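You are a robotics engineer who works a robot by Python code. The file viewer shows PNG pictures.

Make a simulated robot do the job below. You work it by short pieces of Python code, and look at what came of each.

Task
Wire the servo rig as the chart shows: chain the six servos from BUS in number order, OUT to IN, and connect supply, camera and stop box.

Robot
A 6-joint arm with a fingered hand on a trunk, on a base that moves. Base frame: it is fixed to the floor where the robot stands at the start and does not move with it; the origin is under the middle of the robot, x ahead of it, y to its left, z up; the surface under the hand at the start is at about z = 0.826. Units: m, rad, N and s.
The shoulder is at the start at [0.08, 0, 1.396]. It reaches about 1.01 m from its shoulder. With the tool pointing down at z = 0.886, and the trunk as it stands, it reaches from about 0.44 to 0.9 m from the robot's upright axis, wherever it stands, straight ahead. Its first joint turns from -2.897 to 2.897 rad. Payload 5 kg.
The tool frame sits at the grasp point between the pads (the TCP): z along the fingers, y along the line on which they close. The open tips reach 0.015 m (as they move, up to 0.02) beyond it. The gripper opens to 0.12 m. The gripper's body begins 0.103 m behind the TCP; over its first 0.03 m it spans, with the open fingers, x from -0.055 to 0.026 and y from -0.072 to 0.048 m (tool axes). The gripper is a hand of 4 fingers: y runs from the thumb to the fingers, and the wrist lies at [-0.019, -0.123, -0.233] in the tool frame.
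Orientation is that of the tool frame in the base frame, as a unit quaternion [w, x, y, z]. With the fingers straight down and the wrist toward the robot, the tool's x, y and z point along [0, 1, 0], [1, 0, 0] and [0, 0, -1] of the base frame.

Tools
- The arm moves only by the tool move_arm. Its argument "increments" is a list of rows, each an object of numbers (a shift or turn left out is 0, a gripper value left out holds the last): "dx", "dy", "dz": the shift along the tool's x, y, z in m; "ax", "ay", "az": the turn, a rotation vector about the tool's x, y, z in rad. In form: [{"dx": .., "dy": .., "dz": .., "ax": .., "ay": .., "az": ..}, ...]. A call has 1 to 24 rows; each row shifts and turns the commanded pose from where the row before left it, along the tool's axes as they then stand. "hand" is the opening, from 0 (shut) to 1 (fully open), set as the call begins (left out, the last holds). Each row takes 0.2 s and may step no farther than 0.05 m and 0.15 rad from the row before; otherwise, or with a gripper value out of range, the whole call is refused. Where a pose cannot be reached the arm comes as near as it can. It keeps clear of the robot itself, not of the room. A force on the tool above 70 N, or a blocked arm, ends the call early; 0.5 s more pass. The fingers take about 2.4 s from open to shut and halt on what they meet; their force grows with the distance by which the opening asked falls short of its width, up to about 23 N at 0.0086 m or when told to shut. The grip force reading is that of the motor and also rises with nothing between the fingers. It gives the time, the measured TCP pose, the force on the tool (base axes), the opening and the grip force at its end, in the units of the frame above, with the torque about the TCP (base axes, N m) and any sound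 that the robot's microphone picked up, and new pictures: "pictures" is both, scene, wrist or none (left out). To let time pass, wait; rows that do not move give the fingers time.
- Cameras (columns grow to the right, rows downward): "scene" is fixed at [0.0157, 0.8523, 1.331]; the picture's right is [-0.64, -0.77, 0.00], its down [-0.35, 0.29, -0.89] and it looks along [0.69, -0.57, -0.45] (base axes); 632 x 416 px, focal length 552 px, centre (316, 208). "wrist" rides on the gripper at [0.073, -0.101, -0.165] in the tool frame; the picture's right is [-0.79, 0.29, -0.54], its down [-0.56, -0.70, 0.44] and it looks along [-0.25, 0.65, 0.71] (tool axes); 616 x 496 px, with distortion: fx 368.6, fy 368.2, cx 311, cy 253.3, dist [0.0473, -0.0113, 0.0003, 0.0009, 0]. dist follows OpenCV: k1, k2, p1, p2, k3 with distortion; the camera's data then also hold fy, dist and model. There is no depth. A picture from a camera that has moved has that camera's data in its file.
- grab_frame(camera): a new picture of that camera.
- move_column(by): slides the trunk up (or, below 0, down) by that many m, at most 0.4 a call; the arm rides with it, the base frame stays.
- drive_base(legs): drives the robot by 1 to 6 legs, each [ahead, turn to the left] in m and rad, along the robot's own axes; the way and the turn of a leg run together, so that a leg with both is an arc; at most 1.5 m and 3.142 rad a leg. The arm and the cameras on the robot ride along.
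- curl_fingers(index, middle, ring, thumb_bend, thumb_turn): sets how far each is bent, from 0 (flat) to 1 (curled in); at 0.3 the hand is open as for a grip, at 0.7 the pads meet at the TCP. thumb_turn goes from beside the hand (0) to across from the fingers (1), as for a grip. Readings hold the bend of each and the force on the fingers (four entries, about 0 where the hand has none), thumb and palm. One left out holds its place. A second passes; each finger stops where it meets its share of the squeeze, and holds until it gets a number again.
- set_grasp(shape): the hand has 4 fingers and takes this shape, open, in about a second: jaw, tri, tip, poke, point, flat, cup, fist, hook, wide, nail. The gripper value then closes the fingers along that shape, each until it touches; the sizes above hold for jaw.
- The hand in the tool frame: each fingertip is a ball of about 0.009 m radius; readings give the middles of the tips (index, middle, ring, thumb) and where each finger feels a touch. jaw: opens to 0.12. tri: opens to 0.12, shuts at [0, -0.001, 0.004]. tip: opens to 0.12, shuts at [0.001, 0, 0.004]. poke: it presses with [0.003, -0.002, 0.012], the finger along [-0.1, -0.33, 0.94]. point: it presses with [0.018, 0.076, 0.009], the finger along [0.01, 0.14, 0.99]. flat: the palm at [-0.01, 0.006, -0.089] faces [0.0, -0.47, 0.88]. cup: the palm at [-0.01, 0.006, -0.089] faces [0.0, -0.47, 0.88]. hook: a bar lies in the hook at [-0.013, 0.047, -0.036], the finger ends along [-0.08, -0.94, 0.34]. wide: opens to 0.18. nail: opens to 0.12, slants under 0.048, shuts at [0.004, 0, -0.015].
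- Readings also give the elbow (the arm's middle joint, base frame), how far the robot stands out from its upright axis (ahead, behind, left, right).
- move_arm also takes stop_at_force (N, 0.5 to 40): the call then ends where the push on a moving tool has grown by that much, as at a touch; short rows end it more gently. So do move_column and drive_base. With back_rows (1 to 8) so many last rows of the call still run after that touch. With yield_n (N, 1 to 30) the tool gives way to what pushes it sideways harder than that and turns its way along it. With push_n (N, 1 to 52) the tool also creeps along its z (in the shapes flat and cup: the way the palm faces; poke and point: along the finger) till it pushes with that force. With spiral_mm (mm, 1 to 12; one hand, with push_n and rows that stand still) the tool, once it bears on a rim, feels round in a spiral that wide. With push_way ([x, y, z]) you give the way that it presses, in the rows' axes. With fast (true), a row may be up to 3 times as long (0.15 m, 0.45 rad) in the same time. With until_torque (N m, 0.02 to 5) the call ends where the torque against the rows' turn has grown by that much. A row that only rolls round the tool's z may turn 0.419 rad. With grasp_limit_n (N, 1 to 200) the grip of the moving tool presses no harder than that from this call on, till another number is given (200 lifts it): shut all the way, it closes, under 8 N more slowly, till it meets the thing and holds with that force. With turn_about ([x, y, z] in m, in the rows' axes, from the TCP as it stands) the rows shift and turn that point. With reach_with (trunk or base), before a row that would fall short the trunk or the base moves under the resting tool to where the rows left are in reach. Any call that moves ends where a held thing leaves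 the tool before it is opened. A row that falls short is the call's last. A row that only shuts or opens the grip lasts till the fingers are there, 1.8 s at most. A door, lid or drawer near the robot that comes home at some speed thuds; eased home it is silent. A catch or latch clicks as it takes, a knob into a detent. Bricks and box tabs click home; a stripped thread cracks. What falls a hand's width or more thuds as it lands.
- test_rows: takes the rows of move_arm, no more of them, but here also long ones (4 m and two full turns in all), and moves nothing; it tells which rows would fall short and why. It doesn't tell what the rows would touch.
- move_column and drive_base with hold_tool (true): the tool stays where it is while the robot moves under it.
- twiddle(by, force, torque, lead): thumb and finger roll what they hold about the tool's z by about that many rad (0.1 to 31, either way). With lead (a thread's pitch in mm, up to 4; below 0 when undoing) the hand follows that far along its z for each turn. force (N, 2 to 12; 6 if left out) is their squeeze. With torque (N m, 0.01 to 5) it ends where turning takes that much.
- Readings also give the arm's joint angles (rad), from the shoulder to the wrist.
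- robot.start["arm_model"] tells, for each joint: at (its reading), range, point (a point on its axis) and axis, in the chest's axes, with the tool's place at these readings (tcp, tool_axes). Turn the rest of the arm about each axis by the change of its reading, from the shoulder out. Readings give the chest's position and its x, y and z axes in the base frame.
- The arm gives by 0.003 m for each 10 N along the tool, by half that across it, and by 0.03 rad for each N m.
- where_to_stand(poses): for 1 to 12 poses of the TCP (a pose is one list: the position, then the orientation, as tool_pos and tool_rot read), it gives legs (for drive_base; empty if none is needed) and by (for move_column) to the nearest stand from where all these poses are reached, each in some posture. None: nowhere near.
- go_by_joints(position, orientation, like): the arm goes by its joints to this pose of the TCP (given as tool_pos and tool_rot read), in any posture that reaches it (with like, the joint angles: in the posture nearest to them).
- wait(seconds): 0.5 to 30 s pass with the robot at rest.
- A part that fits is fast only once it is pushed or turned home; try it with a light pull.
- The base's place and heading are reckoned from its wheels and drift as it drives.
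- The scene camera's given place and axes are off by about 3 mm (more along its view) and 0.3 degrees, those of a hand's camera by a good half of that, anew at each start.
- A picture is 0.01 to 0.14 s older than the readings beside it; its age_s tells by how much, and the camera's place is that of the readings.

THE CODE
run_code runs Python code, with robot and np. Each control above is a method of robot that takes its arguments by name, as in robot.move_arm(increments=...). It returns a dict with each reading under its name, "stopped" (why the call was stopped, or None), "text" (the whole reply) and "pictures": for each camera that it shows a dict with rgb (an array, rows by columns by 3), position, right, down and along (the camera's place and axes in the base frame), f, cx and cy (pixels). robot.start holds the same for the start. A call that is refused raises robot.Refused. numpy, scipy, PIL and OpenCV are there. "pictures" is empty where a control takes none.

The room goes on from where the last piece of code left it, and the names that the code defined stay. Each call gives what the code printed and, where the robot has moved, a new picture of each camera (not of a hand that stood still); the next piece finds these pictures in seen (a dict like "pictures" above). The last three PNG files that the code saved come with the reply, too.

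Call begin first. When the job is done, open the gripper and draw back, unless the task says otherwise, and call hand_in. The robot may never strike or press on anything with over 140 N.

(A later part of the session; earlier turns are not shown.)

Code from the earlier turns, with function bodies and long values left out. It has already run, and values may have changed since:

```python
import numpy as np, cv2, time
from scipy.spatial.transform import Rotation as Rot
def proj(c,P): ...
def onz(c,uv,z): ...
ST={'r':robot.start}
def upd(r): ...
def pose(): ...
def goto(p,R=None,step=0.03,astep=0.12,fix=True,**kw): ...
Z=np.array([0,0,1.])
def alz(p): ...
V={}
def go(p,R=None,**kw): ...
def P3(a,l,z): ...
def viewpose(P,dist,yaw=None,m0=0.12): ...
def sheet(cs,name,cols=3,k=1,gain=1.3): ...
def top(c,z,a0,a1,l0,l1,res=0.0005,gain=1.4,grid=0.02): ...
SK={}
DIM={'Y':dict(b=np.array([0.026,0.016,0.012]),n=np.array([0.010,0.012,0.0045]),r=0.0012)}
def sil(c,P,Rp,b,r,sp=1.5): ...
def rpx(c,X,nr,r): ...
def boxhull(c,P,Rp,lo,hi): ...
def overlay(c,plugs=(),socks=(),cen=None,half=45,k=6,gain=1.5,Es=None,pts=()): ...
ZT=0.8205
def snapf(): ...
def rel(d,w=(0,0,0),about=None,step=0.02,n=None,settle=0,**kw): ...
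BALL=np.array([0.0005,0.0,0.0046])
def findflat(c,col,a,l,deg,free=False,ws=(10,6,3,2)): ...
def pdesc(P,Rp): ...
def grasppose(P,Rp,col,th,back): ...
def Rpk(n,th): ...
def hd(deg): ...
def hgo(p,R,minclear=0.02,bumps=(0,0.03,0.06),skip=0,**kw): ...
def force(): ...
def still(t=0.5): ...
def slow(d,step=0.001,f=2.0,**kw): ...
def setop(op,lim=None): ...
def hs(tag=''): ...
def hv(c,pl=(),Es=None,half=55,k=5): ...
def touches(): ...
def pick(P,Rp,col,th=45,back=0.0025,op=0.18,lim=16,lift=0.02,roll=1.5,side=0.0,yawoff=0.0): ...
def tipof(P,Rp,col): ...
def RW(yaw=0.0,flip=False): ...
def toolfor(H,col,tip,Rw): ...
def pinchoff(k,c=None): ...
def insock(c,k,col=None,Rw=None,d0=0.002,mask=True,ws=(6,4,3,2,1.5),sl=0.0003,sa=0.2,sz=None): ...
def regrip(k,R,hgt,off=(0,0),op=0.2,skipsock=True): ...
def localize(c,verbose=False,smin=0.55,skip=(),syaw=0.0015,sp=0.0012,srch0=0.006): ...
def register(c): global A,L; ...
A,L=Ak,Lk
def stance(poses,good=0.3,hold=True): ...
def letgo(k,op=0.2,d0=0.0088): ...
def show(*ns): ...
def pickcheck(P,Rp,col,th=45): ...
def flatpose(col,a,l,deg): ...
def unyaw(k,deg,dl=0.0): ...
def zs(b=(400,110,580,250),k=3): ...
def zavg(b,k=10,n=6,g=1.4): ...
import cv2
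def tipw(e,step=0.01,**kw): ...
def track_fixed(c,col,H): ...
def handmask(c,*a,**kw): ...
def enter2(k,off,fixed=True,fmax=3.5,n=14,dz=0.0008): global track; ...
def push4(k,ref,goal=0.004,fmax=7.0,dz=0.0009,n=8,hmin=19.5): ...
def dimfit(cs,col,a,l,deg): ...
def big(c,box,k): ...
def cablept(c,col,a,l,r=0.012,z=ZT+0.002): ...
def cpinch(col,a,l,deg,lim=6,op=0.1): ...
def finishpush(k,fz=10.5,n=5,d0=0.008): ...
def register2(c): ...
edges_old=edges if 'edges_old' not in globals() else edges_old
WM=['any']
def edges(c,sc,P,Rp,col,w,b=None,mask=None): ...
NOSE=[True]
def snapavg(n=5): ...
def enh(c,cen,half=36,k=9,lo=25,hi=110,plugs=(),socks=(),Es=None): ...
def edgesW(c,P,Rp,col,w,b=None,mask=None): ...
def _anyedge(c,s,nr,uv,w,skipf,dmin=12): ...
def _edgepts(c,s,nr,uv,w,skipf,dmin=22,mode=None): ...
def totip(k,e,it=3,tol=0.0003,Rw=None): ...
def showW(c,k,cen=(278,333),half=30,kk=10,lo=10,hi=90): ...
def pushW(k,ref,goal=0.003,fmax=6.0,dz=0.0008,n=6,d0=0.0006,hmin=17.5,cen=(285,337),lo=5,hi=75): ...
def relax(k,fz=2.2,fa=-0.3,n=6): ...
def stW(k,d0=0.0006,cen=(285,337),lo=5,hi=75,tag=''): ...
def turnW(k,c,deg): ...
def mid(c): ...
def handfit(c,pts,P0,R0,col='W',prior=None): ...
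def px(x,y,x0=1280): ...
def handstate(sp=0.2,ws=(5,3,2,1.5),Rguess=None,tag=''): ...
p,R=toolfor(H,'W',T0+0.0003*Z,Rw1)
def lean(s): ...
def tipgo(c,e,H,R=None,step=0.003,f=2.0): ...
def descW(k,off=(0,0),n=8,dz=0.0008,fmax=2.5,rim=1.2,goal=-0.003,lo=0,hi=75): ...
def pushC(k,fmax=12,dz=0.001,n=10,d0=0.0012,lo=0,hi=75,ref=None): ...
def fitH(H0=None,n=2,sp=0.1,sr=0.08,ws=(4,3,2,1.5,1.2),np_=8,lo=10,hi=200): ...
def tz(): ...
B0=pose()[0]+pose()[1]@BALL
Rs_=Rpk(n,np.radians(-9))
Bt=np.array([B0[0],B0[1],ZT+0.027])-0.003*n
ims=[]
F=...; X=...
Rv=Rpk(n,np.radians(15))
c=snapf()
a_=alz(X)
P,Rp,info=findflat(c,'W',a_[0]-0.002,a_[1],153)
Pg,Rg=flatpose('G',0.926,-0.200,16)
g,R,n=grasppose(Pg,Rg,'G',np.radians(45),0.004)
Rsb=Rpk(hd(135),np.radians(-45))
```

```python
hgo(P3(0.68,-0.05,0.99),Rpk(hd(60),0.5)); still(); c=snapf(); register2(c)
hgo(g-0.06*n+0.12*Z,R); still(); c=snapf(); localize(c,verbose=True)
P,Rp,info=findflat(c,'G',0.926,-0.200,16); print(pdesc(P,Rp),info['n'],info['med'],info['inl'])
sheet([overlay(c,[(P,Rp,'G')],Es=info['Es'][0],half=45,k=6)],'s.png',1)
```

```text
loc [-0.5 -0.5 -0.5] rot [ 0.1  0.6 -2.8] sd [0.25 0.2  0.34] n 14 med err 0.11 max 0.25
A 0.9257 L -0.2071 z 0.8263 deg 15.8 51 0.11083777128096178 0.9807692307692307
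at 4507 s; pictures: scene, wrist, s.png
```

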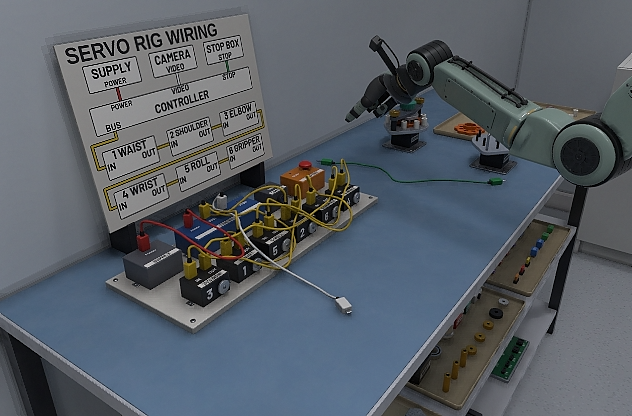

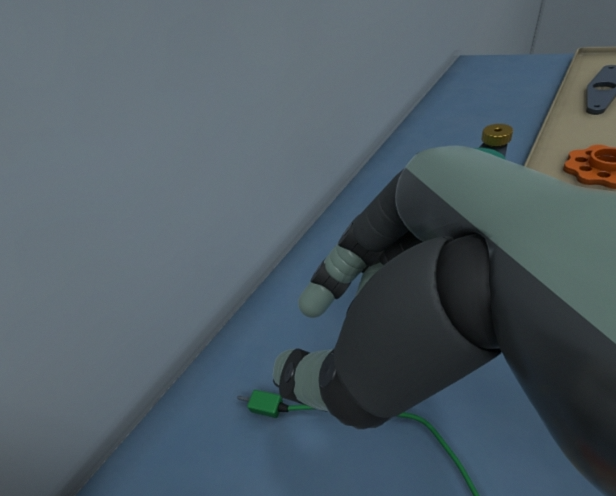

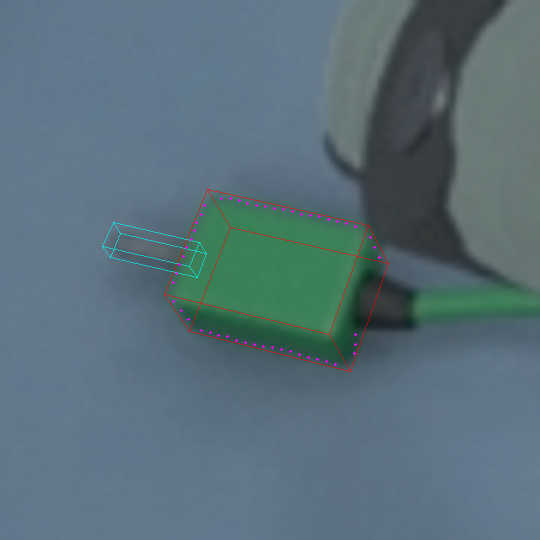

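```python
ims=pick(P,Rp,'G',th=46,op=0.18,back=0.004)
sheet(ims,'s.png',2)
# height of the red button from the stored views
for cc in V['cm'][1:5]:
    a=cc['rgb'].astype(float); u=proj(cc,P3(0.885,-0.06,0.885)); x,y=int(u[0]),int(u[1]); sub=a[y-30:y+30,x-30:x+30]; m=(sub[...,0]>2.2*sub[...,1])&(sub[...,2]>0.8*sub[...,1])&(sub[...,0]>50)
    ys,xs=np.nonzero(m); print(len(xs),[ (alz(onz(cc,(xs.mean()+x-30,ys.mean()+y-30),zz))*1000).round(0).tolist() for zz in (0.88,0.89,0.90)])
```

```text
pre A 0.9247 L -0.2073 z 0.8260 deg 15.5 66 0.15 1.0
STOPPED: stopped in row 10: the force on the tool changed by as much as was asked; t
press z 0.8353 F [-0.6 -0.3  2.8] ff [0.6, 0.0, 0.0, 2.0] w 0.0184 tips [0.0007, 0.0177, 0.0049] [0.0002, -0.0178, 0.0021] ['touch: [[-0.0061, 0.0197, 0.0135], -, -, [-0.0077, -0.0196, 0.0141]]']
held z 0.8569 F [-0.   0.2 -0.2] ff [2.1, 0.0, 0.0, 2.0] w 0.0155 tips [0.0016, 0.0167, 0.0046] [0.0005, -0.0167, 0.0026] ['touch: [[0.0007, 0.0089, 0.004], -, -, [0.0009, -0.0078, 0.004]]']
in hand: centre [-0.7  0.4 10.1] pitch 42.4 w [-0.088 -0.99  -0.107] pinch at(n,w,t) [-3.1 -0.   5.6] n=33 med 0.04 inl 1.00
655 [[881.0, -56.0, 880.0], [877.0, -53.0, 890.0], [873.0, -51.0, 900.0]]
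495 [[883.0, -57.0, 880.0], [874.0, -54.0, 890.0], [865.0, -50.0, 900.0]]
509 [[883.0, -58.0, 880.0], [873.0, -50.0, 890.0], [863.0, -43.0, 900.0]]
539 [[881.0, -56.0, 880.0], [874.0, -56.0, 890.0], [867.0, -56.0, 900.0]]
at 4523 s; pictures: scene, wrist, s.png
```

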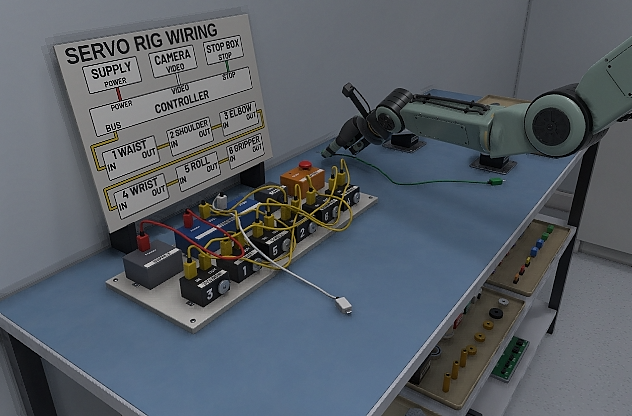

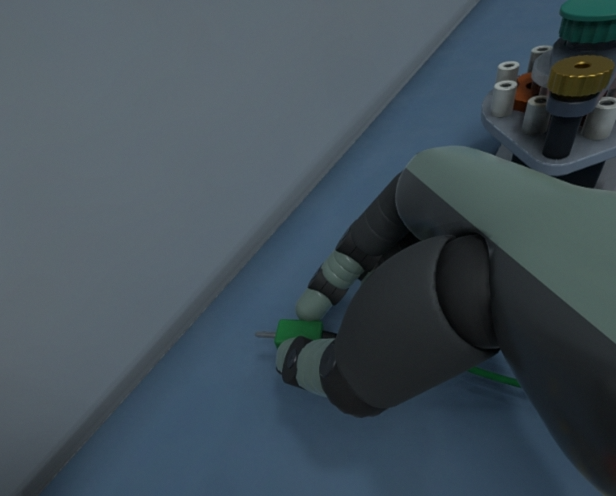

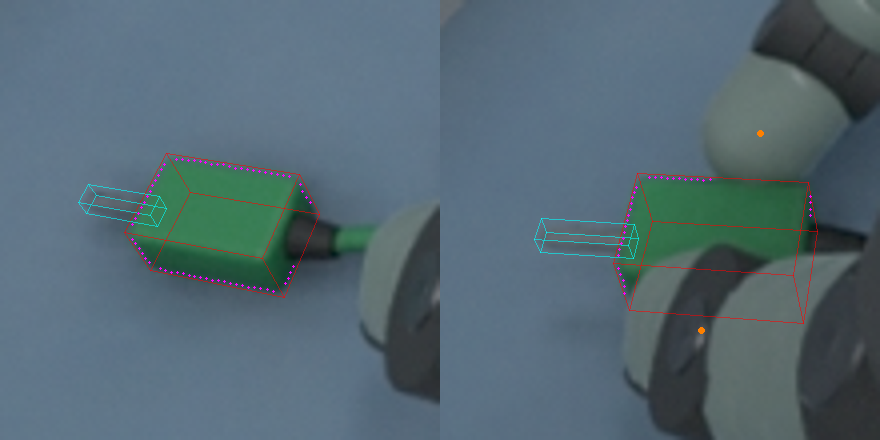

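```python
rel(-0.012*Z,step=0.004,stop_at_force=1.5); hs('low')
upd(robot.move_arm(increments=[{}]*5,hand=0,grasp_limit_n=6)); still(1.0); hs('again')
upd(robot.move_arm(increments=[{}]*5,hand=0,grasp_limit_n=9)); still(1.0); hs('9')
print(ST['r']['text'][:600])
```

```text
low z 0.8442 F [-0.  -0.4 -0.1] ff [2.3, 0.0, 0.0, 2.2] w 0.0161 tips [0.0016, 0.0167, 0.0046] [0.0005, -0.0154, 0.0034] ['touch: [[0.0015, 0.0089, 0.0042], -, -, [0.0004, -0.0071, 0.0041]]']
again z 0.8442 F [-0.2  0.2 -0.2] ff [2.4, 0.1, 0.0, 2.4] w 0.0161 tips [0.0016, 0.0167, 0.0046] [0.0005, -0.0154, 0.0034] ['touch: [[0.0003, 0.0087, 0.0047], -, -, [0.0007, -0.0067, 0.0039]]']
9 z 0.8442 F [-0.1  0.4  0. ] ff [3.2, 0.0, 0.1, 3.2] w 0.015 tips [0.0021, 0.0149, 0.0054] [0.0005, -0.0154, 0.0034] ['touch: [[0.0009, 0.0082, 0.0037], -, -, [0.0017, -0.0081, 0.0042]]']
time: 4530.0
tool_pos: [0.9403, 0.0694, 0.8442]
tool_rot: [-0.121, 0.885, 0.251, 0.373]
contact_force: [0.4, 0.0, 0.8]
mean force: [-0.17, 0.32, 0.01]
moment: [0.02, -0.01, 0.02]
gripper_width: 0.015
gripper_force: 3.9
shape: tip
bend: [0.65, 0.98, 1.0, 0.65, 1.0]
finger forces: [3.2, 0.0, 0.1, 0.0, 3.2, 0.1]
fingertips: [[0.0021, 0.0149, 0.0054], [-0.0115, -0.0026, -0.0646], [-0.0334, -0.0063, -0.0738], [0.0005, -0.0154, 0.0034]]
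touch: [[0.0009, 0.0082, 0.0037], -, -, [0.0017, -0.0081, 0.0042]]
joint angles: [0.234, 0.62, 0.0, 0.838, -0.464, -0.562, 1.639]
elbow: [0.3937, 0.0513, 1.0703]
tru
at 4530 s; pictures: scene, wrist
```

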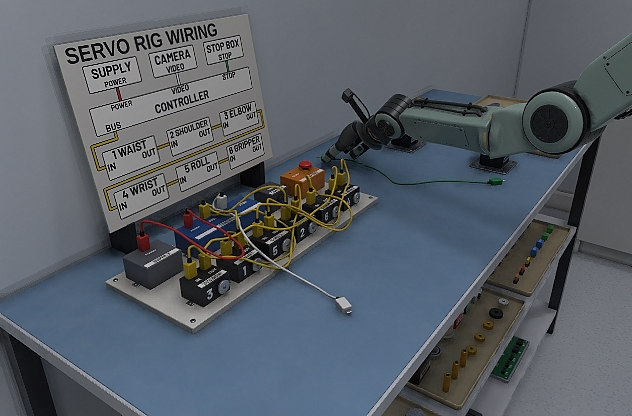

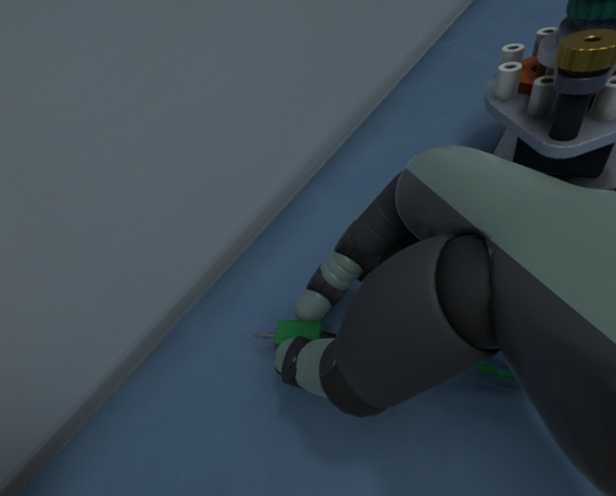

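```python
k='SBOX'; ST['tether']=True; ST['heard']=[]; ST['Rw']=RW(np.radians(135-180))
go(pose()[0]+0.06*Z,step=0.012); 
_edges_mid=edges
def edges(c,sc,P,Rp,col,w,b=None,mask=None):
    if col[0]=='W': return edgesW(c,P,Rp,col,w,b,mask)
    E=edges_old(c,sc,P,Rp,col,w,b=b,mask=mask)
    if col[0]=='G' and NOSE[0] and w<=3 and E is not None:
        D=DIM[col]; b=D['b']; r=D['r']; nn=D['n']; bn=np.array([2*nn[0]+0.0002,nn[1]*0.9,nn[2]*0.9]); off=np.array([b[0]/2,0,0])
        s2,nr2=sil(c,P+Rp@off,Rp,bn,r,sp=1.5); loc=off+s2*(bn/2-r); uv2=rpx(c,P+loc@Rp.T,nr2,r); hull=boxhull(c,P,Rp,list(-b/2),list(b/2))
        out=_anyedge(c,loc/(b/2-r),nr2,uv2,min(w,1.5),lambda k: (mask is not None and mask[int(round(uv2[k,1])),int(round(uv2[k,0]))]) or loc[k,0]<b[0]/2 or cv2.pointPolygonTest(hull,(float(uv2[k,0]),float(uv2[k,1])),True)>-1.5,dmin=12)
        if out: E=[np.concatenate([E[i],np.array([o[i] for o in out])]) for i in range(3)]
    return E
NOSE[0]=True
H,c,ym,im=fitH(sp=0.1,lo=10,hi=160); ST['H']=H
p,R=toolfor(ST['H'],'G',SK[k][1]+0.075*Z,ST['Rw'])
hgo(P3(0.85,-0.16,0.99),Rpk(hd(75),0.2),step=0.016,astep=0.08); ims=[im,zs((270,90,540,260),2)]; hs('a')
hgo(p-0.03*A+0.01*Z-0.03*L,R,step=0.016,astep=0.08); hgo(p,R,step=0.012,bumps=(0,)); still(); hs('b'); ims.append(zs((270,90,540,260),2))
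register(snapf())
sheet(ims,'s.png',3)
```

```text
in hand: centre [-0.2 -0.  10.2] pitch 42.0 w [-0.096 -0.99  -0.104] pinch at(n,w,t) [-3.  -0.   5.8] n=51 med 0.06 inl 1.00
in hand: centre [-0.2 -0.  10.2] pitch 42.1 w [-0.092 -0.99  -0.106] pinch at(n,w,t) [-2.9 -0.   5.8] n=50 med 0.08 inl 0.98
a z 0.9881 F [-0.3  0.4 -0.5] ff [3.2, 0.0, 0.0, 3.2] w 0.0148 tips [0.0021, 0.0149, 0.0054] [0.0005, -0.0154, 0.0034] ['touch: [[0.001, 0.0096, 0.0038], -, -, [0.0019, -0.0087, 0.004]]']
b z 0.9798 F [-0.3 -0.5 -0. ] ff [2.8, 0.0, 0.1, 2.8] w 0.0147 tips [0.0021, 0.0149, 0.0054] [0.0002, -0.016, 0.0033] ['touch: [[0.0007, 0.0069, 0.0045], -, -, [0.0022, -0.0081, 0.004]]']
loc [0.4 1.2 0.3] rot [-0.4 -0.   2.5] sd [0.23 0.11 0.17] n 7 med err 0.06 max 0.12
at 4550 s; pictures: scene, wrist, s.png
```

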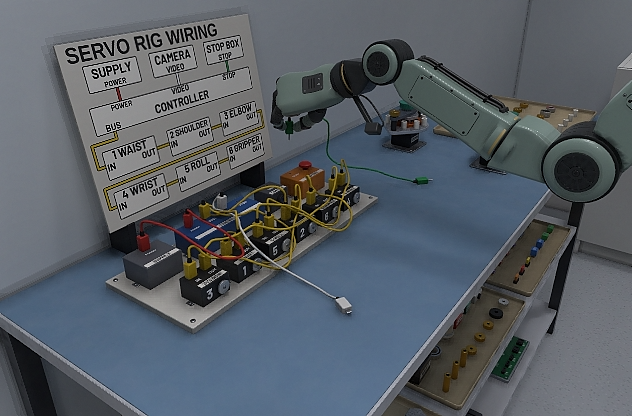

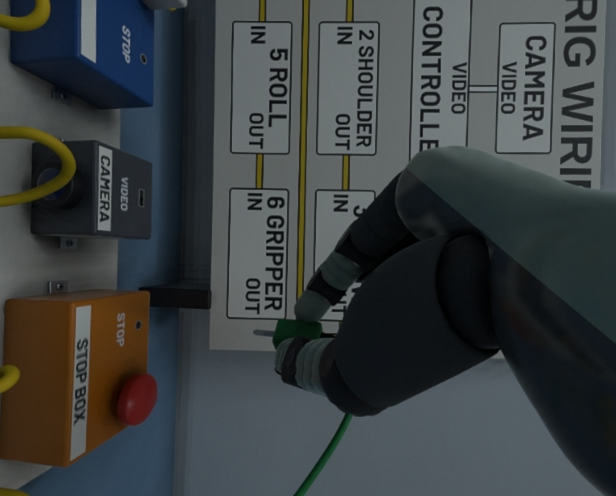

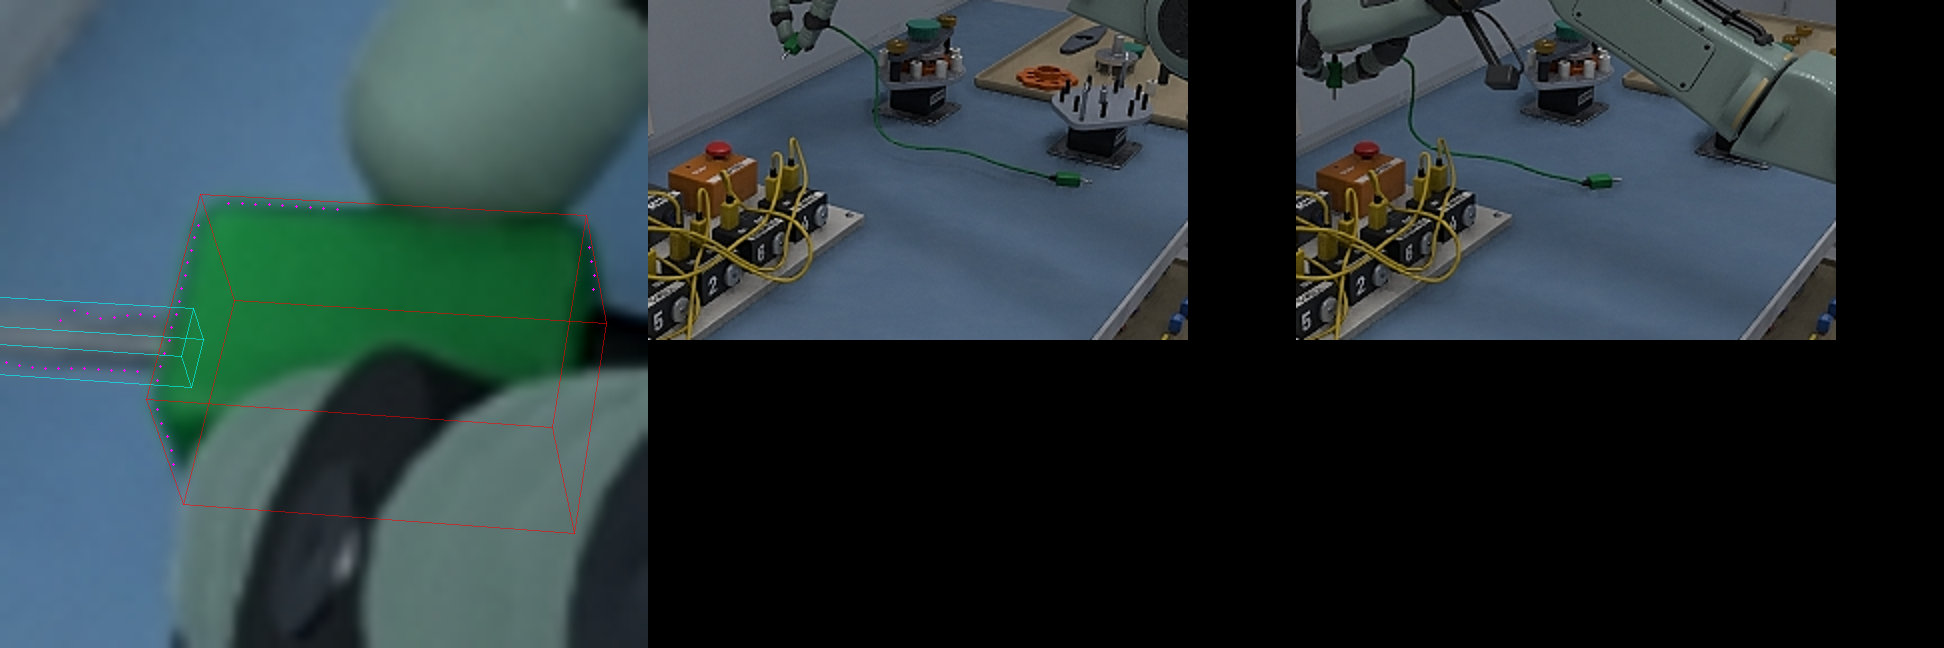

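```python
H,c,ym,im=fitH(sp=0.1,lo=5,hi=130); ST['H']=H; ims=[im]
c=totip(k,np.array([0,0,0.03]),it=1)
H,c,ym,im=fitH(sp=0.05,lo=5,hi=130); ST['H']=H; ims.append(im)
c=totip(k,np.array([0,0,0.006]),it=1)
H,c,ym,im=fitH(sp=0.05,lo=5,hi=130,np_=10); ST['H']=H
c,li=localize(snapavg(4),skip=(k,)); print(li['n'],li['sd'][:3]); p0,R0=c['tool']
print((alz(p0+R0@tipof(*H,'G')-SK[k][1])*1000).round(2),np.degrees(alz(Rot.from_matrix(R0@H[1]@ST['Rw'].T).as_rotvec())).round(1))
ims.append(showW(c,k,cen=(270,335),half=36,kk=9,lo=5,hi=130))
sheet(ims,'s.png',3)
```

```text
in hand: centre [-0.  -0.1 10.2] pitch 42.4 w [-0.082 -0.996 -0.031] pinch at(n,w,t) [-3.1  0.   5.7] n=51 med 0.12 inl 1.00
in hand: centre [ 0.  -0.3 10.1] pitch 41.8 w [-0.069 -0.996 -0.049] pinch at(n,w,t) [-3.1 -0.   5.7] n=50 med 0.12 inl 1.00
tip [-0.42  0.4  28.33] F [-0.5 -0.1 -0. ] lm 7
in hand: centre [ 0.1 -0.2 10.2] pitch 42.6 w [-0.053 -0.997 -0.052] pinch at(n,w,t) [-3.2 -0.   5.5] n=50 med 0.09 inl 1.00
in hand: centre [ 0.1 -0.2 10.2] pitch 42.3 w [-0.05  -0.997 -0.056] pinch at(n,w,t) [-3.2 -0.   5.5] n=50 med 0.09 inl 1.00
tip [ 0.59 -0.7   5.97] F [ 0.1  0.1 -0.1] lm 7
in hand: centre [ 0.2 -0.3  9.7] pitch 41.7 w [-0.058 -0.995 -0.08 ] pinch at(n,w,t) [-2.9 -0.   5.2] n=47 med 0.13 inl 1.00
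in hand: centre [ 0.2 -0.3  9.8] pitch 41.7 w [-0.053 -0.995 -0.082] pinch at(n,w,t) [-2.9 -0.   5.2] n=47 med 0.09 inl 1.00
7 [0.0001 0.0001 0.0001]
[-0.31 -0.56  6.2 ] [-0.4  1.3 -1.2]
at 4564 s; pictures: scene, wrist, s.png
```

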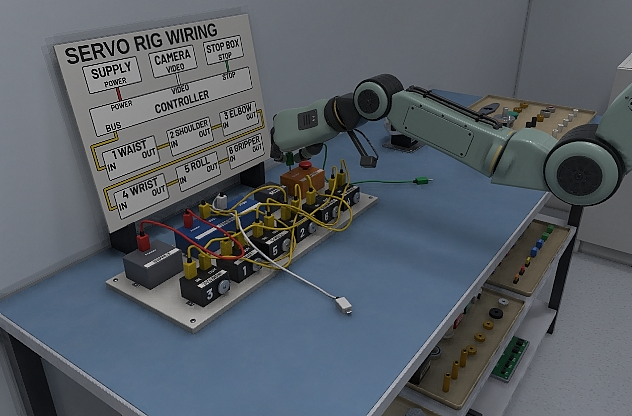

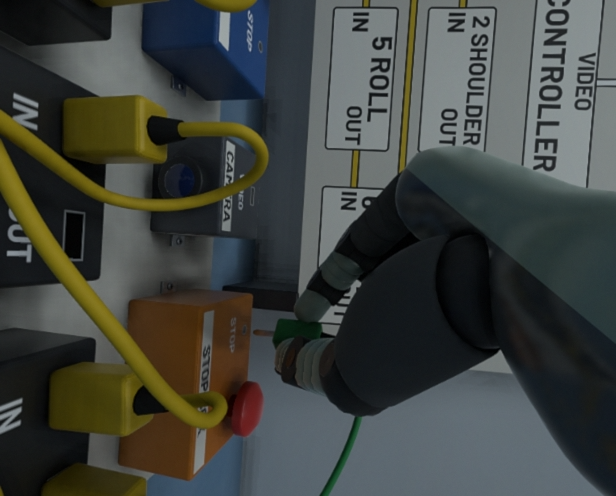

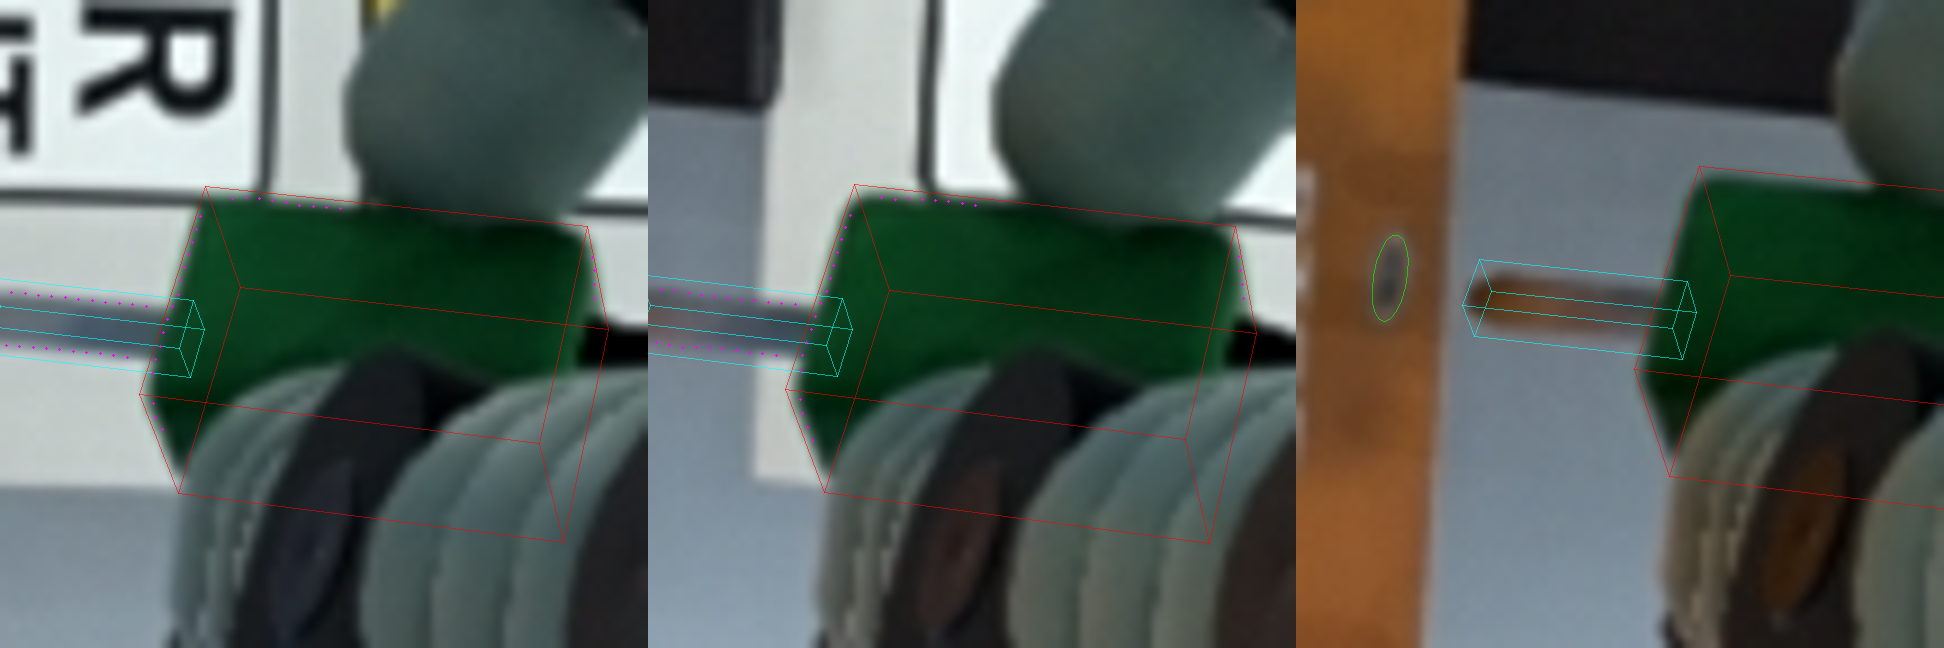

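```python
c=totip(k,np.array([0,0,0.0018])); ST['heard']=[]
def descW(k,off=(0,0),n=8,dz=0.0008,fmax=2.5,rim=1.2,goal=-0.003,lo=0,hi=75,cen=(274,332)):
    ims=[]; col=ST['col']
    for i in range(n+1):
        F=still(); c,li=localize(snapavg(3),skip=(k,)); p0,R0=c['tool']; e=alz(p0+R0@tipof(*ST['H'],col)-SK[k][1])
        print('  tip',(e*1000).round(2),'F',alz(F).round(1),'ff',ST['r']['finger forces'][0],ST['r']['finger forces'][4],'lm',li['n'],ST['heard']); ims.append(showW(c,k,half=24,cen=cen,lo=lo,hi=hi))
        if touches()[0] is None: print('lost'); break
        if i==n or F[2]>fmax or (F[2]>rim and e[2]>-0.0006) or e[2]<goal: break
        d=(np.array(off)-e[:2])*(0.6 if F[2]<0.8 else 0.3)
        rel(P3(d[0],d[1],-dz),n=2,settle=1)
    return c,e,F,ims
c,e,F,ims=descW(k,n=14,fmax=3.0,goal=-0.006,lo=5,hi=130,cen=(266,333))
sheet(ims[-8:],'s.png',4)
```

```text
tip [0.38 0.78 2.08] F [-0.1 -0.3  0. ] lm 8
  tip [0.34 0.71 2.07] F [ 0.3  0.1 -0.3] ff 2.9 2.9 lm 8 []
  tip [-0.39  0.12  0.74] F [ 0.1  0.2 -0. ] ff 2.9 2.9 lm 8 []
  tip [-0.37  0.14  0.73] F [ 0.1  0.1 -0.2] ff 2.9 2.9 lm 8 []
  tip [ 0.31 -0.68 -0.25] F [ 0.1  0.1 -0.3] ff 2.9 2.9 lm 9 []
  tip [-0.32  0.18 -0.48] F [-0.  -0.2 -0.6] ff 2.9 2.9 lm 8 []
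  tip [-0.2   0.19 -1.57] F [0.  0.3 0.1] ff 2.8 2.9 lm 7 []
  tip [ 0.27 -0.49 -2.34] F [0.2 0.3 0.6] ff 2.9 2.9 lm 7 []
  tip [-0.21  0.31 -2.47] F [ 0.4 -0.5  0.2] ff 2.9 2.9 lm 7 []
  tip [-0.41  0.47 -3.11] F [-0.4 -0.   1.3] ff 3.0 3.0 lm 6 []
  tip [ 0.37  0.49 -4.33] F [-0.9 -0.1  1.6] ff 3.1 3.4 lm 6 []
  tip [-0.82  0.09 -4.64] F [-0.1  0.3  2. ] ff 3.5 3.5 lm 6 []
  tip [-0.14  0.32 -5.11] F [-0.6 -0.2  2.8] ff 7.5 7.7 lm 6 []
  tip [ 0.05 -0.12 -5.78] F [-0.7  0.1  3.2] ff 7.7 7.7 lm 6 []
at 4584 s; pictures: scene, wrist, s.png
```

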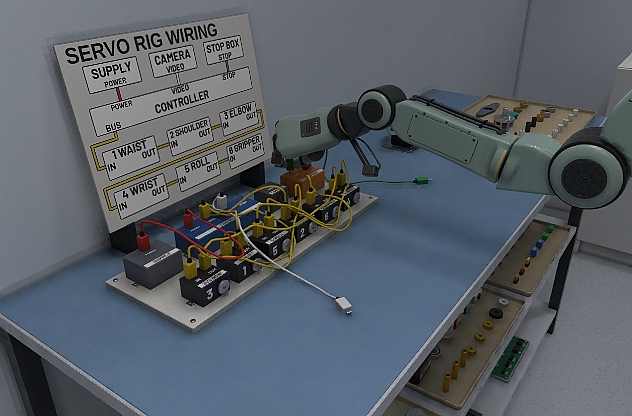

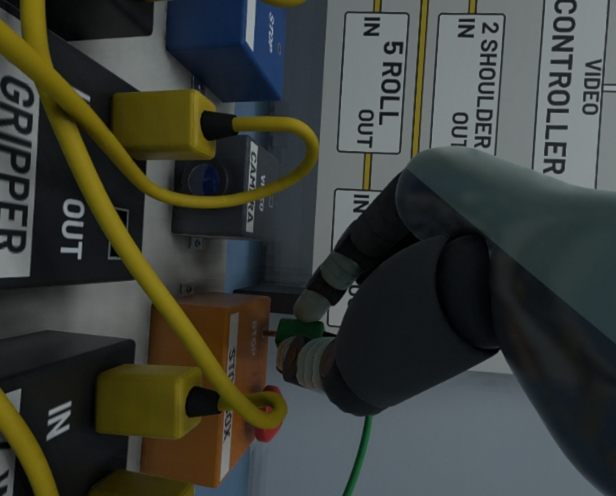

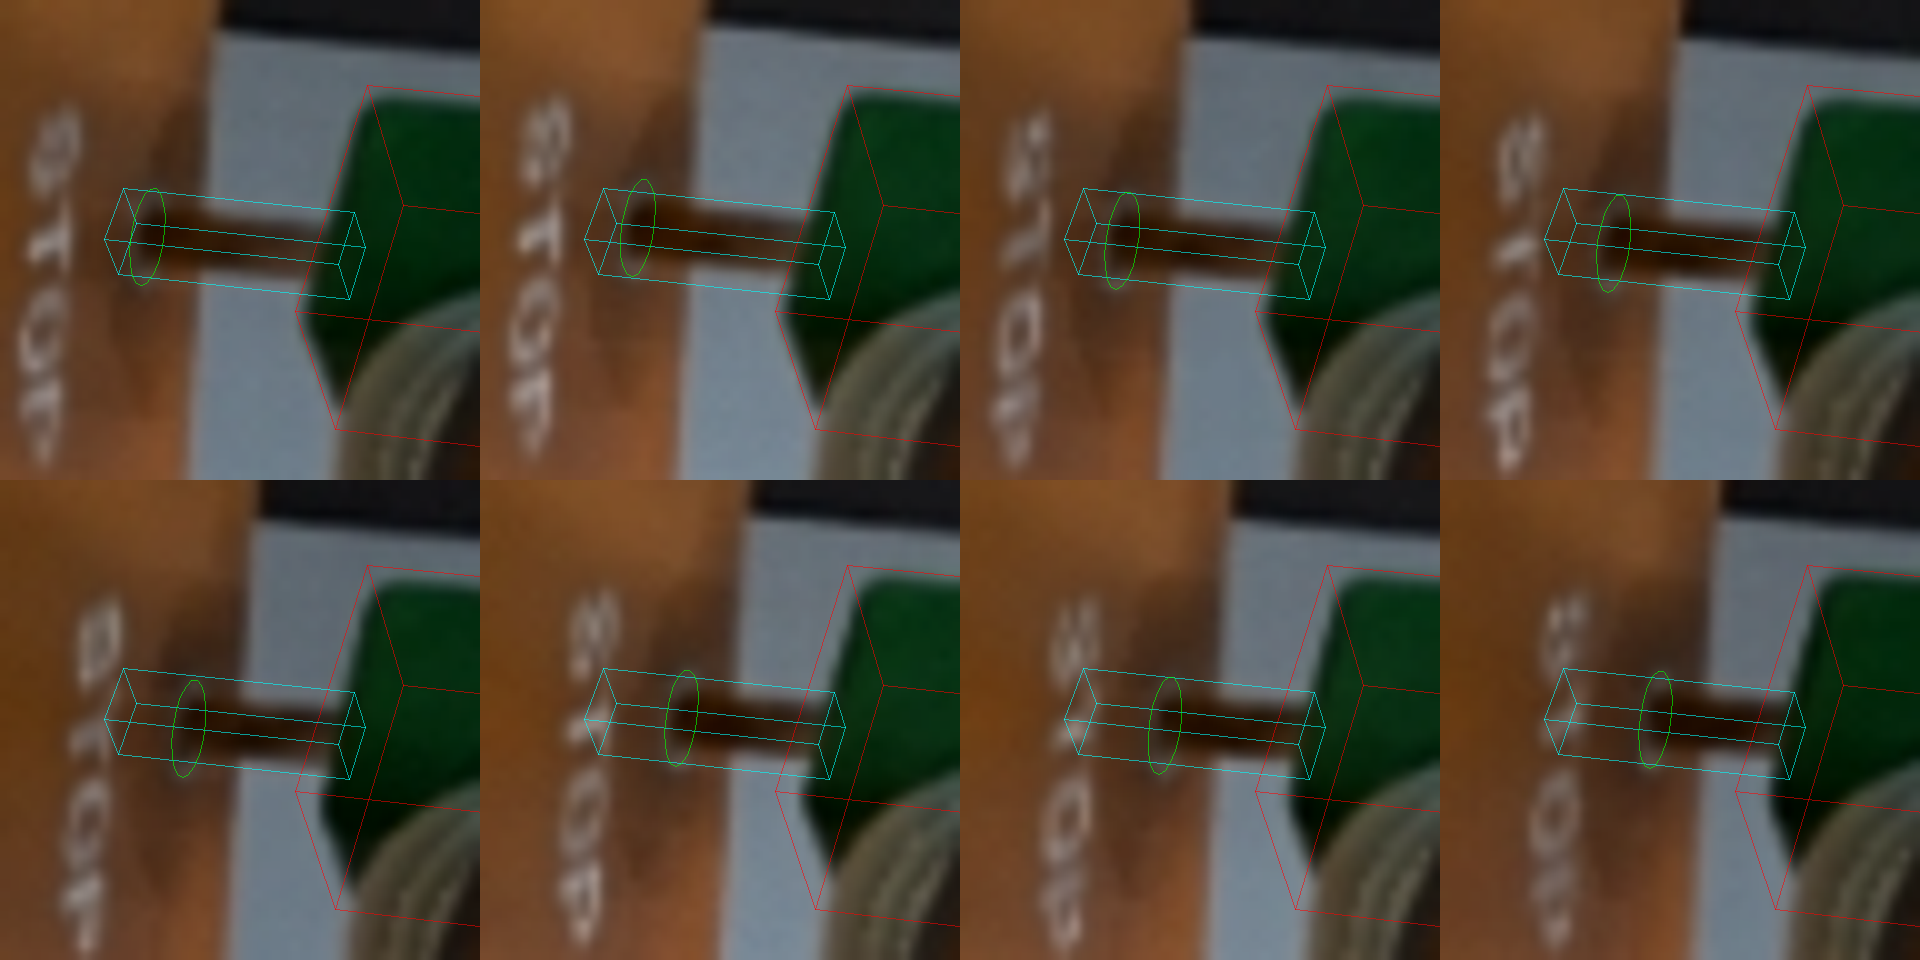

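```python
NOSE[0]=False
pinch(4,True); e,c=pinchoff(k); P,Rp,info=insock(c,k,d0=0.0045,sa=0.04,sz=0.25); print(e.round(1),info['txt'])
x=info['x']; ref=e[:2]-np.array([x[4],-x[3]])*e[2]
print(ref)
d0=x[0]; ims=[]
for i in range(3):
    F=still()
    if F[2]>4.3 or d0>0.006: break
    lat=np.clip((ref-e[:2])*0.0004,-0.0005,0.0005); rel(P3(lat[0],lat[1],-0.0008),n=3,settle=1); F=still(); pinch(3,True); e,c=pinchoff(k)
    P,Rp,info=insock(c,k,d0=d0,sa=0.04,sz=0.25); d0=info['x'][0]; print(e.round(1),alz(F).round(1),info['txt'])
    ims.append(overlay(c,[(P,Rp,'G')],[k],cen=(285,335),half=40,k=6,gain=2.2))
    if info['n']<10: break
im,info=letgo(k,op=0.18,d0=d0); ims.append(im)
sheet(ims,'s.png',4)
```

```text
[-3.4  3.8 23.7] depth 4.4 off [0. 0.] top leans (A,L) 0.3 0.5 yaw 3.1 sd [1.  2.1 5.5] n=22 med 0.06
[-3.5492  3.6234]
[-4.7  3.  21.7] [-1.  -0.5  2.2] depth 6.3 off [0.  0.1] top leans (A,L) 0.5 -1.7 yaw 5.4 sd [0.8 1.8 4.9] n=26 med 0.12
released: depth 6.8 off [-0.  -0.2] top leans (A,L) 4.0 -4.9 yaw -2.7 sd [0.5 1.4 3.9] n=44 med 0.10 F [ 0.1 -0.2 -0.3]
at 4591 s; pictures: scene, wrist, s.png
```

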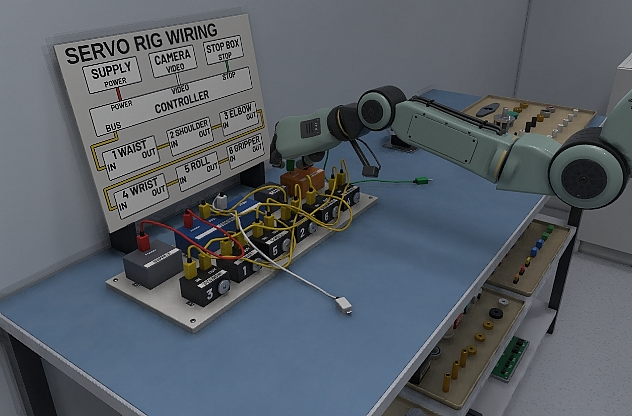

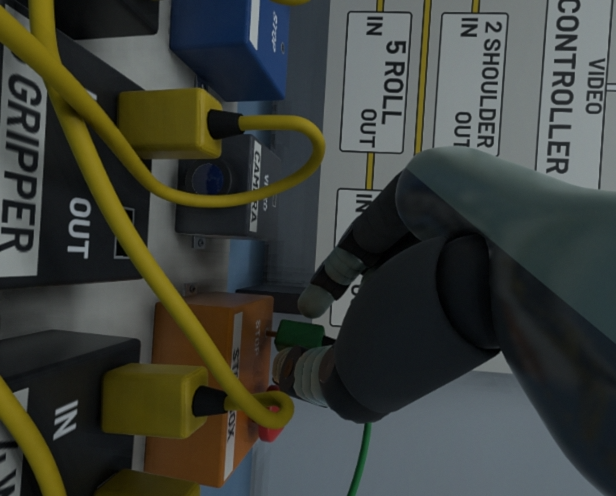

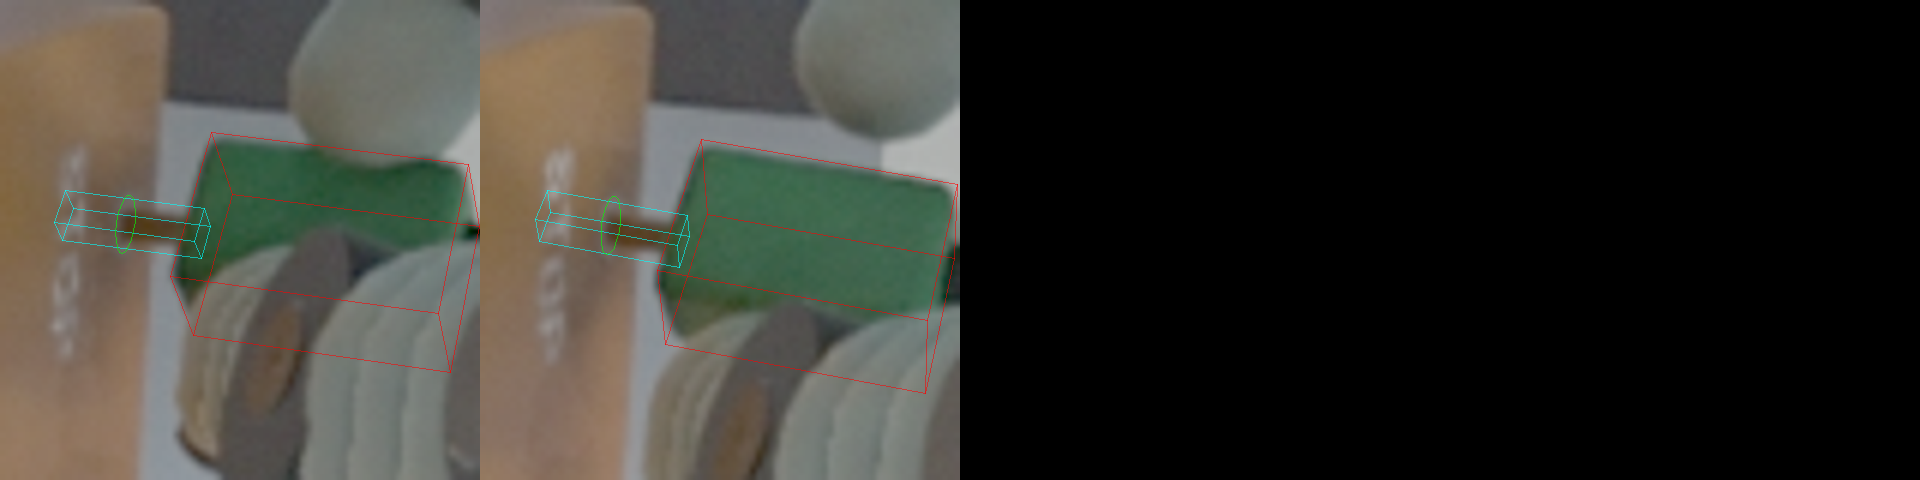

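```python
Rn=Rpk(hd(128),np.radians(-45))
c=regrip(k,Rn,0.0255,off=(0.0016,-0.002))
setop(0,12); ST['centred']=True; still(1.0); pinch(4,True); e,c=pinchoff(k); print(e.round(1),alz(force()).round(1),ST['r']['finger forces'])
ST['Rw']=RW(np.radians(130-180))
P,Rp,info=insock(c,k,d0=0.0068,sa=0.1,sz=0.3); print(info['txt'])
x=info['x']; ref=e[:2]-np.array([x[4],-x[3]])*e[2]; print(ref)
sheet([overlay(c,[(P,Rp,'G')],[k],cen=(285,345),half=70,k=4,gain=2.2)],'s.png',1)
```

```text
regrip off [-0.2 -0.5  0.5] 5
[ 2.1 -0.6 24.9] [-0.2  0.2 -0.2] [9.9, 0.1, 0.0, 0.0, 9.7, 0.0]
depth 6.5 off [0. 0.] top leans (A,L) 4.7 0.9 yaw 0.4 sd [0.8 2.2 3.6] n=45 med 0.05
[ 0.0422 -1.001 ]
at 4596 s; pictures: scene, wrist, s.png
```

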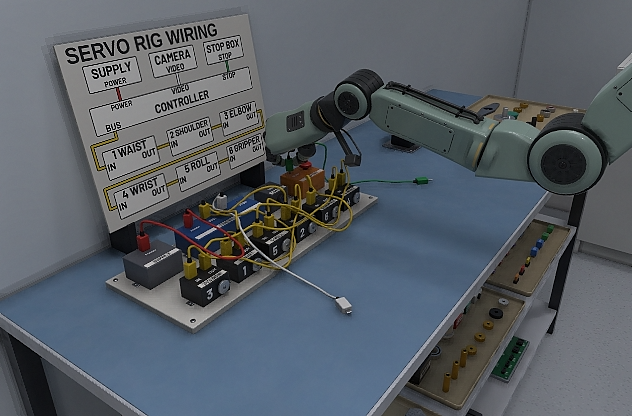

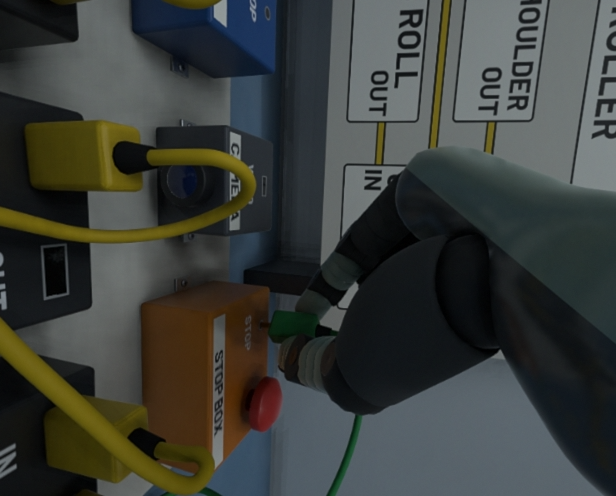

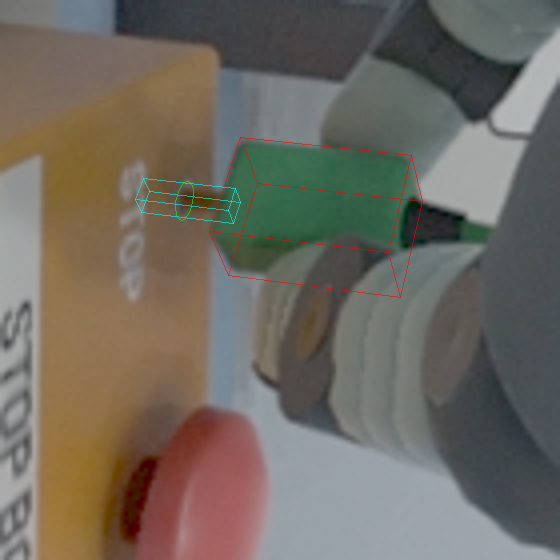

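```python
import inspect
for n in ['pushC','push2','letgo','away','regrip','descW','totip']:
    try:
        show(n)
    except Exception as e:
        print(n,'ERR',e)
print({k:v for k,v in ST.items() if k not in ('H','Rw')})
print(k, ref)
```

```text
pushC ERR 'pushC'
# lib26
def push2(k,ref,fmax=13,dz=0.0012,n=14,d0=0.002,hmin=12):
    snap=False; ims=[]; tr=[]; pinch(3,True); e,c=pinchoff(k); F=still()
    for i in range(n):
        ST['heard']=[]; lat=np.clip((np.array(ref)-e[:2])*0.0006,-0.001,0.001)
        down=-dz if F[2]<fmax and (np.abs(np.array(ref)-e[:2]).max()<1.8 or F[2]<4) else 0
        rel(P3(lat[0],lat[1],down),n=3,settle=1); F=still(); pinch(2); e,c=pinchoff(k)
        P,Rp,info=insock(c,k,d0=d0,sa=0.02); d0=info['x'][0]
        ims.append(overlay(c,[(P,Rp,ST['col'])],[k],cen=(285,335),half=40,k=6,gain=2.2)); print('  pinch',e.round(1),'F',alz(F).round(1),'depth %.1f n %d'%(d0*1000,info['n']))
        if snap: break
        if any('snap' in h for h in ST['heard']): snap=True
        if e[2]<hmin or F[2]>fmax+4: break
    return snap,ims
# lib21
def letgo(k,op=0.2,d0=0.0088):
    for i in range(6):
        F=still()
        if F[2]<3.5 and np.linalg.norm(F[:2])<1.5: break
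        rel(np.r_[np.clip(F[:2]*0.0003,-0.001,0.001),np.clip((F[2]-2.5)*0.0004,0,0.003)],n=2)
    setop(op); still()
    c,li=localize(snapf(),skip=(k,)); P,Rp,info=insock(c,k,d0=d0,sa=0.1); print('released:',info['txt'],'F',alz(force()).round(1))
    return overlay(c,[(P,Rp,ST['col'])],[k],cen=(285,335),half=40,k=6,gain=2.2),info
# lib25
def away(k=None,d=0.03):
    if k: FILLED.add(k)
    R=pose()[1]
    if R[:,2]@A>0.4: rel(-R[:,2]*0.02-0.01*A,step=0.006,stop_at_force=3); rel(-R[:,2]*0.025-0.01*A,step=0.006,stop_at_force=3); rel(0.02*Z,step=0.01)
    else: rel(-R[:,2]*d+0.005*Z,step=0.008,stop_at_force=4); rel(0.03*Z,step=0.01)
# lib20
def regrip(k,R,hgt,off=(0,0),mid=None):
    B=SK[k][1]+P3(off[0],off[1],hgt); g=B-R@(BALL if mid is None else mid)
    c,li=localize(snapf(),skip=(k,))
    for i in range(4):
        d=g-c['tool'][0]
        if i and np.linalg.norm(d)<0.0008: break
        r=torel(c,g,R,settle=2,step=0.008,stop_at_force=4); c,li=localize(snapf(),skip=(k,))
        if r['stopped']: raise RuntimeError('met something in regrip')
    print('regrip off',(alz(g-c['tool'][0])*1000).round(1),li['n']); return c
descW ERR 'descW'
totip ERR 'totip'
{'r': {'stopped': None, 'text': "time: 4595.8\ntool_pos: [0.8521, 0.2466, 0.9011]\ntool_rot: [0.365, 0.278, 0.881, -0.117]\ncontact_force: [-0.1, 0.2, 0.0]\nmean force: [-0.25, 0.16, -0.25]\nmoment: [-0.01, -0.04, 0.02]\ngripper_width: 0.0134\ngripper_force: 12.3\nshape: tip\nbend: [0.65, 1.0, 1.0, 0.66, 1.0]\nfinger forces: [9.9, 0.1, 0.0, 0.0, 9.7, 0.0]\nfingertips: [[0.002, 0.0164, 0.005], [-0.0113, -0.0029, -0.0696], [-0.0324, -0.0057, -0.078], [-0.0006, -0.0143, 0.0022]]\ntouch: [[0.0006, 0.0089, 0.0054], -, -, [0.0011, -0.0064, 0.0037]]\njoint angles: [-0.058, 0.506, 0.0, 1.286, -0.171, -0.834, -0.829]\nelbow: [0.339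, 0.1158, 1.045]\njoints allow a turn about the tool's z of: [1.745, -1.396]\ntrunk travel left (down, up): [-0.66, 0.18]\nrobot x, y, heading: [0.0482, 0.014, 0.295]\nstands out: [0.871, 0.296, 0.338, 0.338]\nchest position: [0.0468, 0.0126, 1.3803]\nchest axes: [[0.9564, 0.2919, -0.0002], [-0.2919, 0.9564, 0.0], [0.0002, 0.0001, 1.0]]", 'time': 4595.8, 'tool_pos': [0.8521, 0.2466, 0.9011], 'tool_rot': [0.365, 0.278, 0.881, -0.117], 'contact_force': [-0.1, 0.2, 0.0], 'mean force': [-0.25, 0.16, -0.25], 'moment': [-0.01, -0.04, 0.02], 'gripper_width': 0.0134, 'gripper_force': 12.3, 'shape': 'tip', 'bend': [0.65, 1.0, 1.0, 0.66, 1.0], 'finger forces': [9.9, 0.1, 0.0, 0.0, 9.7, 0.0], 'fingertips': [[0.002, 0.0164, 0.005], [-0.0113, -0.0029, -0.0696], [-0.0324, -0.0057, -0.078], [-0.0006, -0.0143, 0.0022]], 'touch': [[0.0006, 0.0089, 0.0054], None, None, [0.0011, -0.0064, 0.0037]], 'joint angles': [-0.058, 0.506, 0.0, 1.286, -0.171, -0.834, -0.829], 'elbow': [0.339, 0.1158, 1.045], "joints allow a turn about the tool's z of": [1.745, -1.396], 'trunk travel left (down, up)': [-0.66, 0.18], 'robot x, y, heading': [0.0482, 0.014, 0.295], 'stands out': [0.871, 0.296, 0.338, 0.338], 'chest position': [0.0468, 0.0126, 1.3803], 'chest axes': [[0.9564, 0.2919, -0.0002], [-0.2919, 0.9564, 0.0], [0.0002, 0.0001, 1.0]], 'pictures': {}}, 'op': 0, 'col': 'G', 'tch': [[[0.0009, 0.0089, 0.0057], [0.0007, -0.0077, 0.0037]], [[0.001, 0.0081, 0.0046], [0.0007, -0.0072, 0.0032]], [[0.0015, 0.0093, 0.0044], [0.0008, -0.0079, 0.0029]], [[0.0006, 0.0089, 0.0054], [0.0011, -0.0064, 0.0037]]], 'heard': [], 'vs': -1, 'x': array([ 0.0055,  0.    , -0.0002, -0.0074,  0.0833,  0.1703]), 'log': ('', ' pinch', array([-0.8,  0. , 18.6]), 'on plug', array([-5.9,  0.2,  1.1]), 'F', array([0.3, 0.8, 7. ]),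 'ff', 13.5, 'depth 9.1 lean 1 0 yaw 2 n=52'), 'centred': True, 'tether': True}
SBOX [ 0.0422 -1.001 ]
at 4596 s; pictures: none, as the robot has not moved
```

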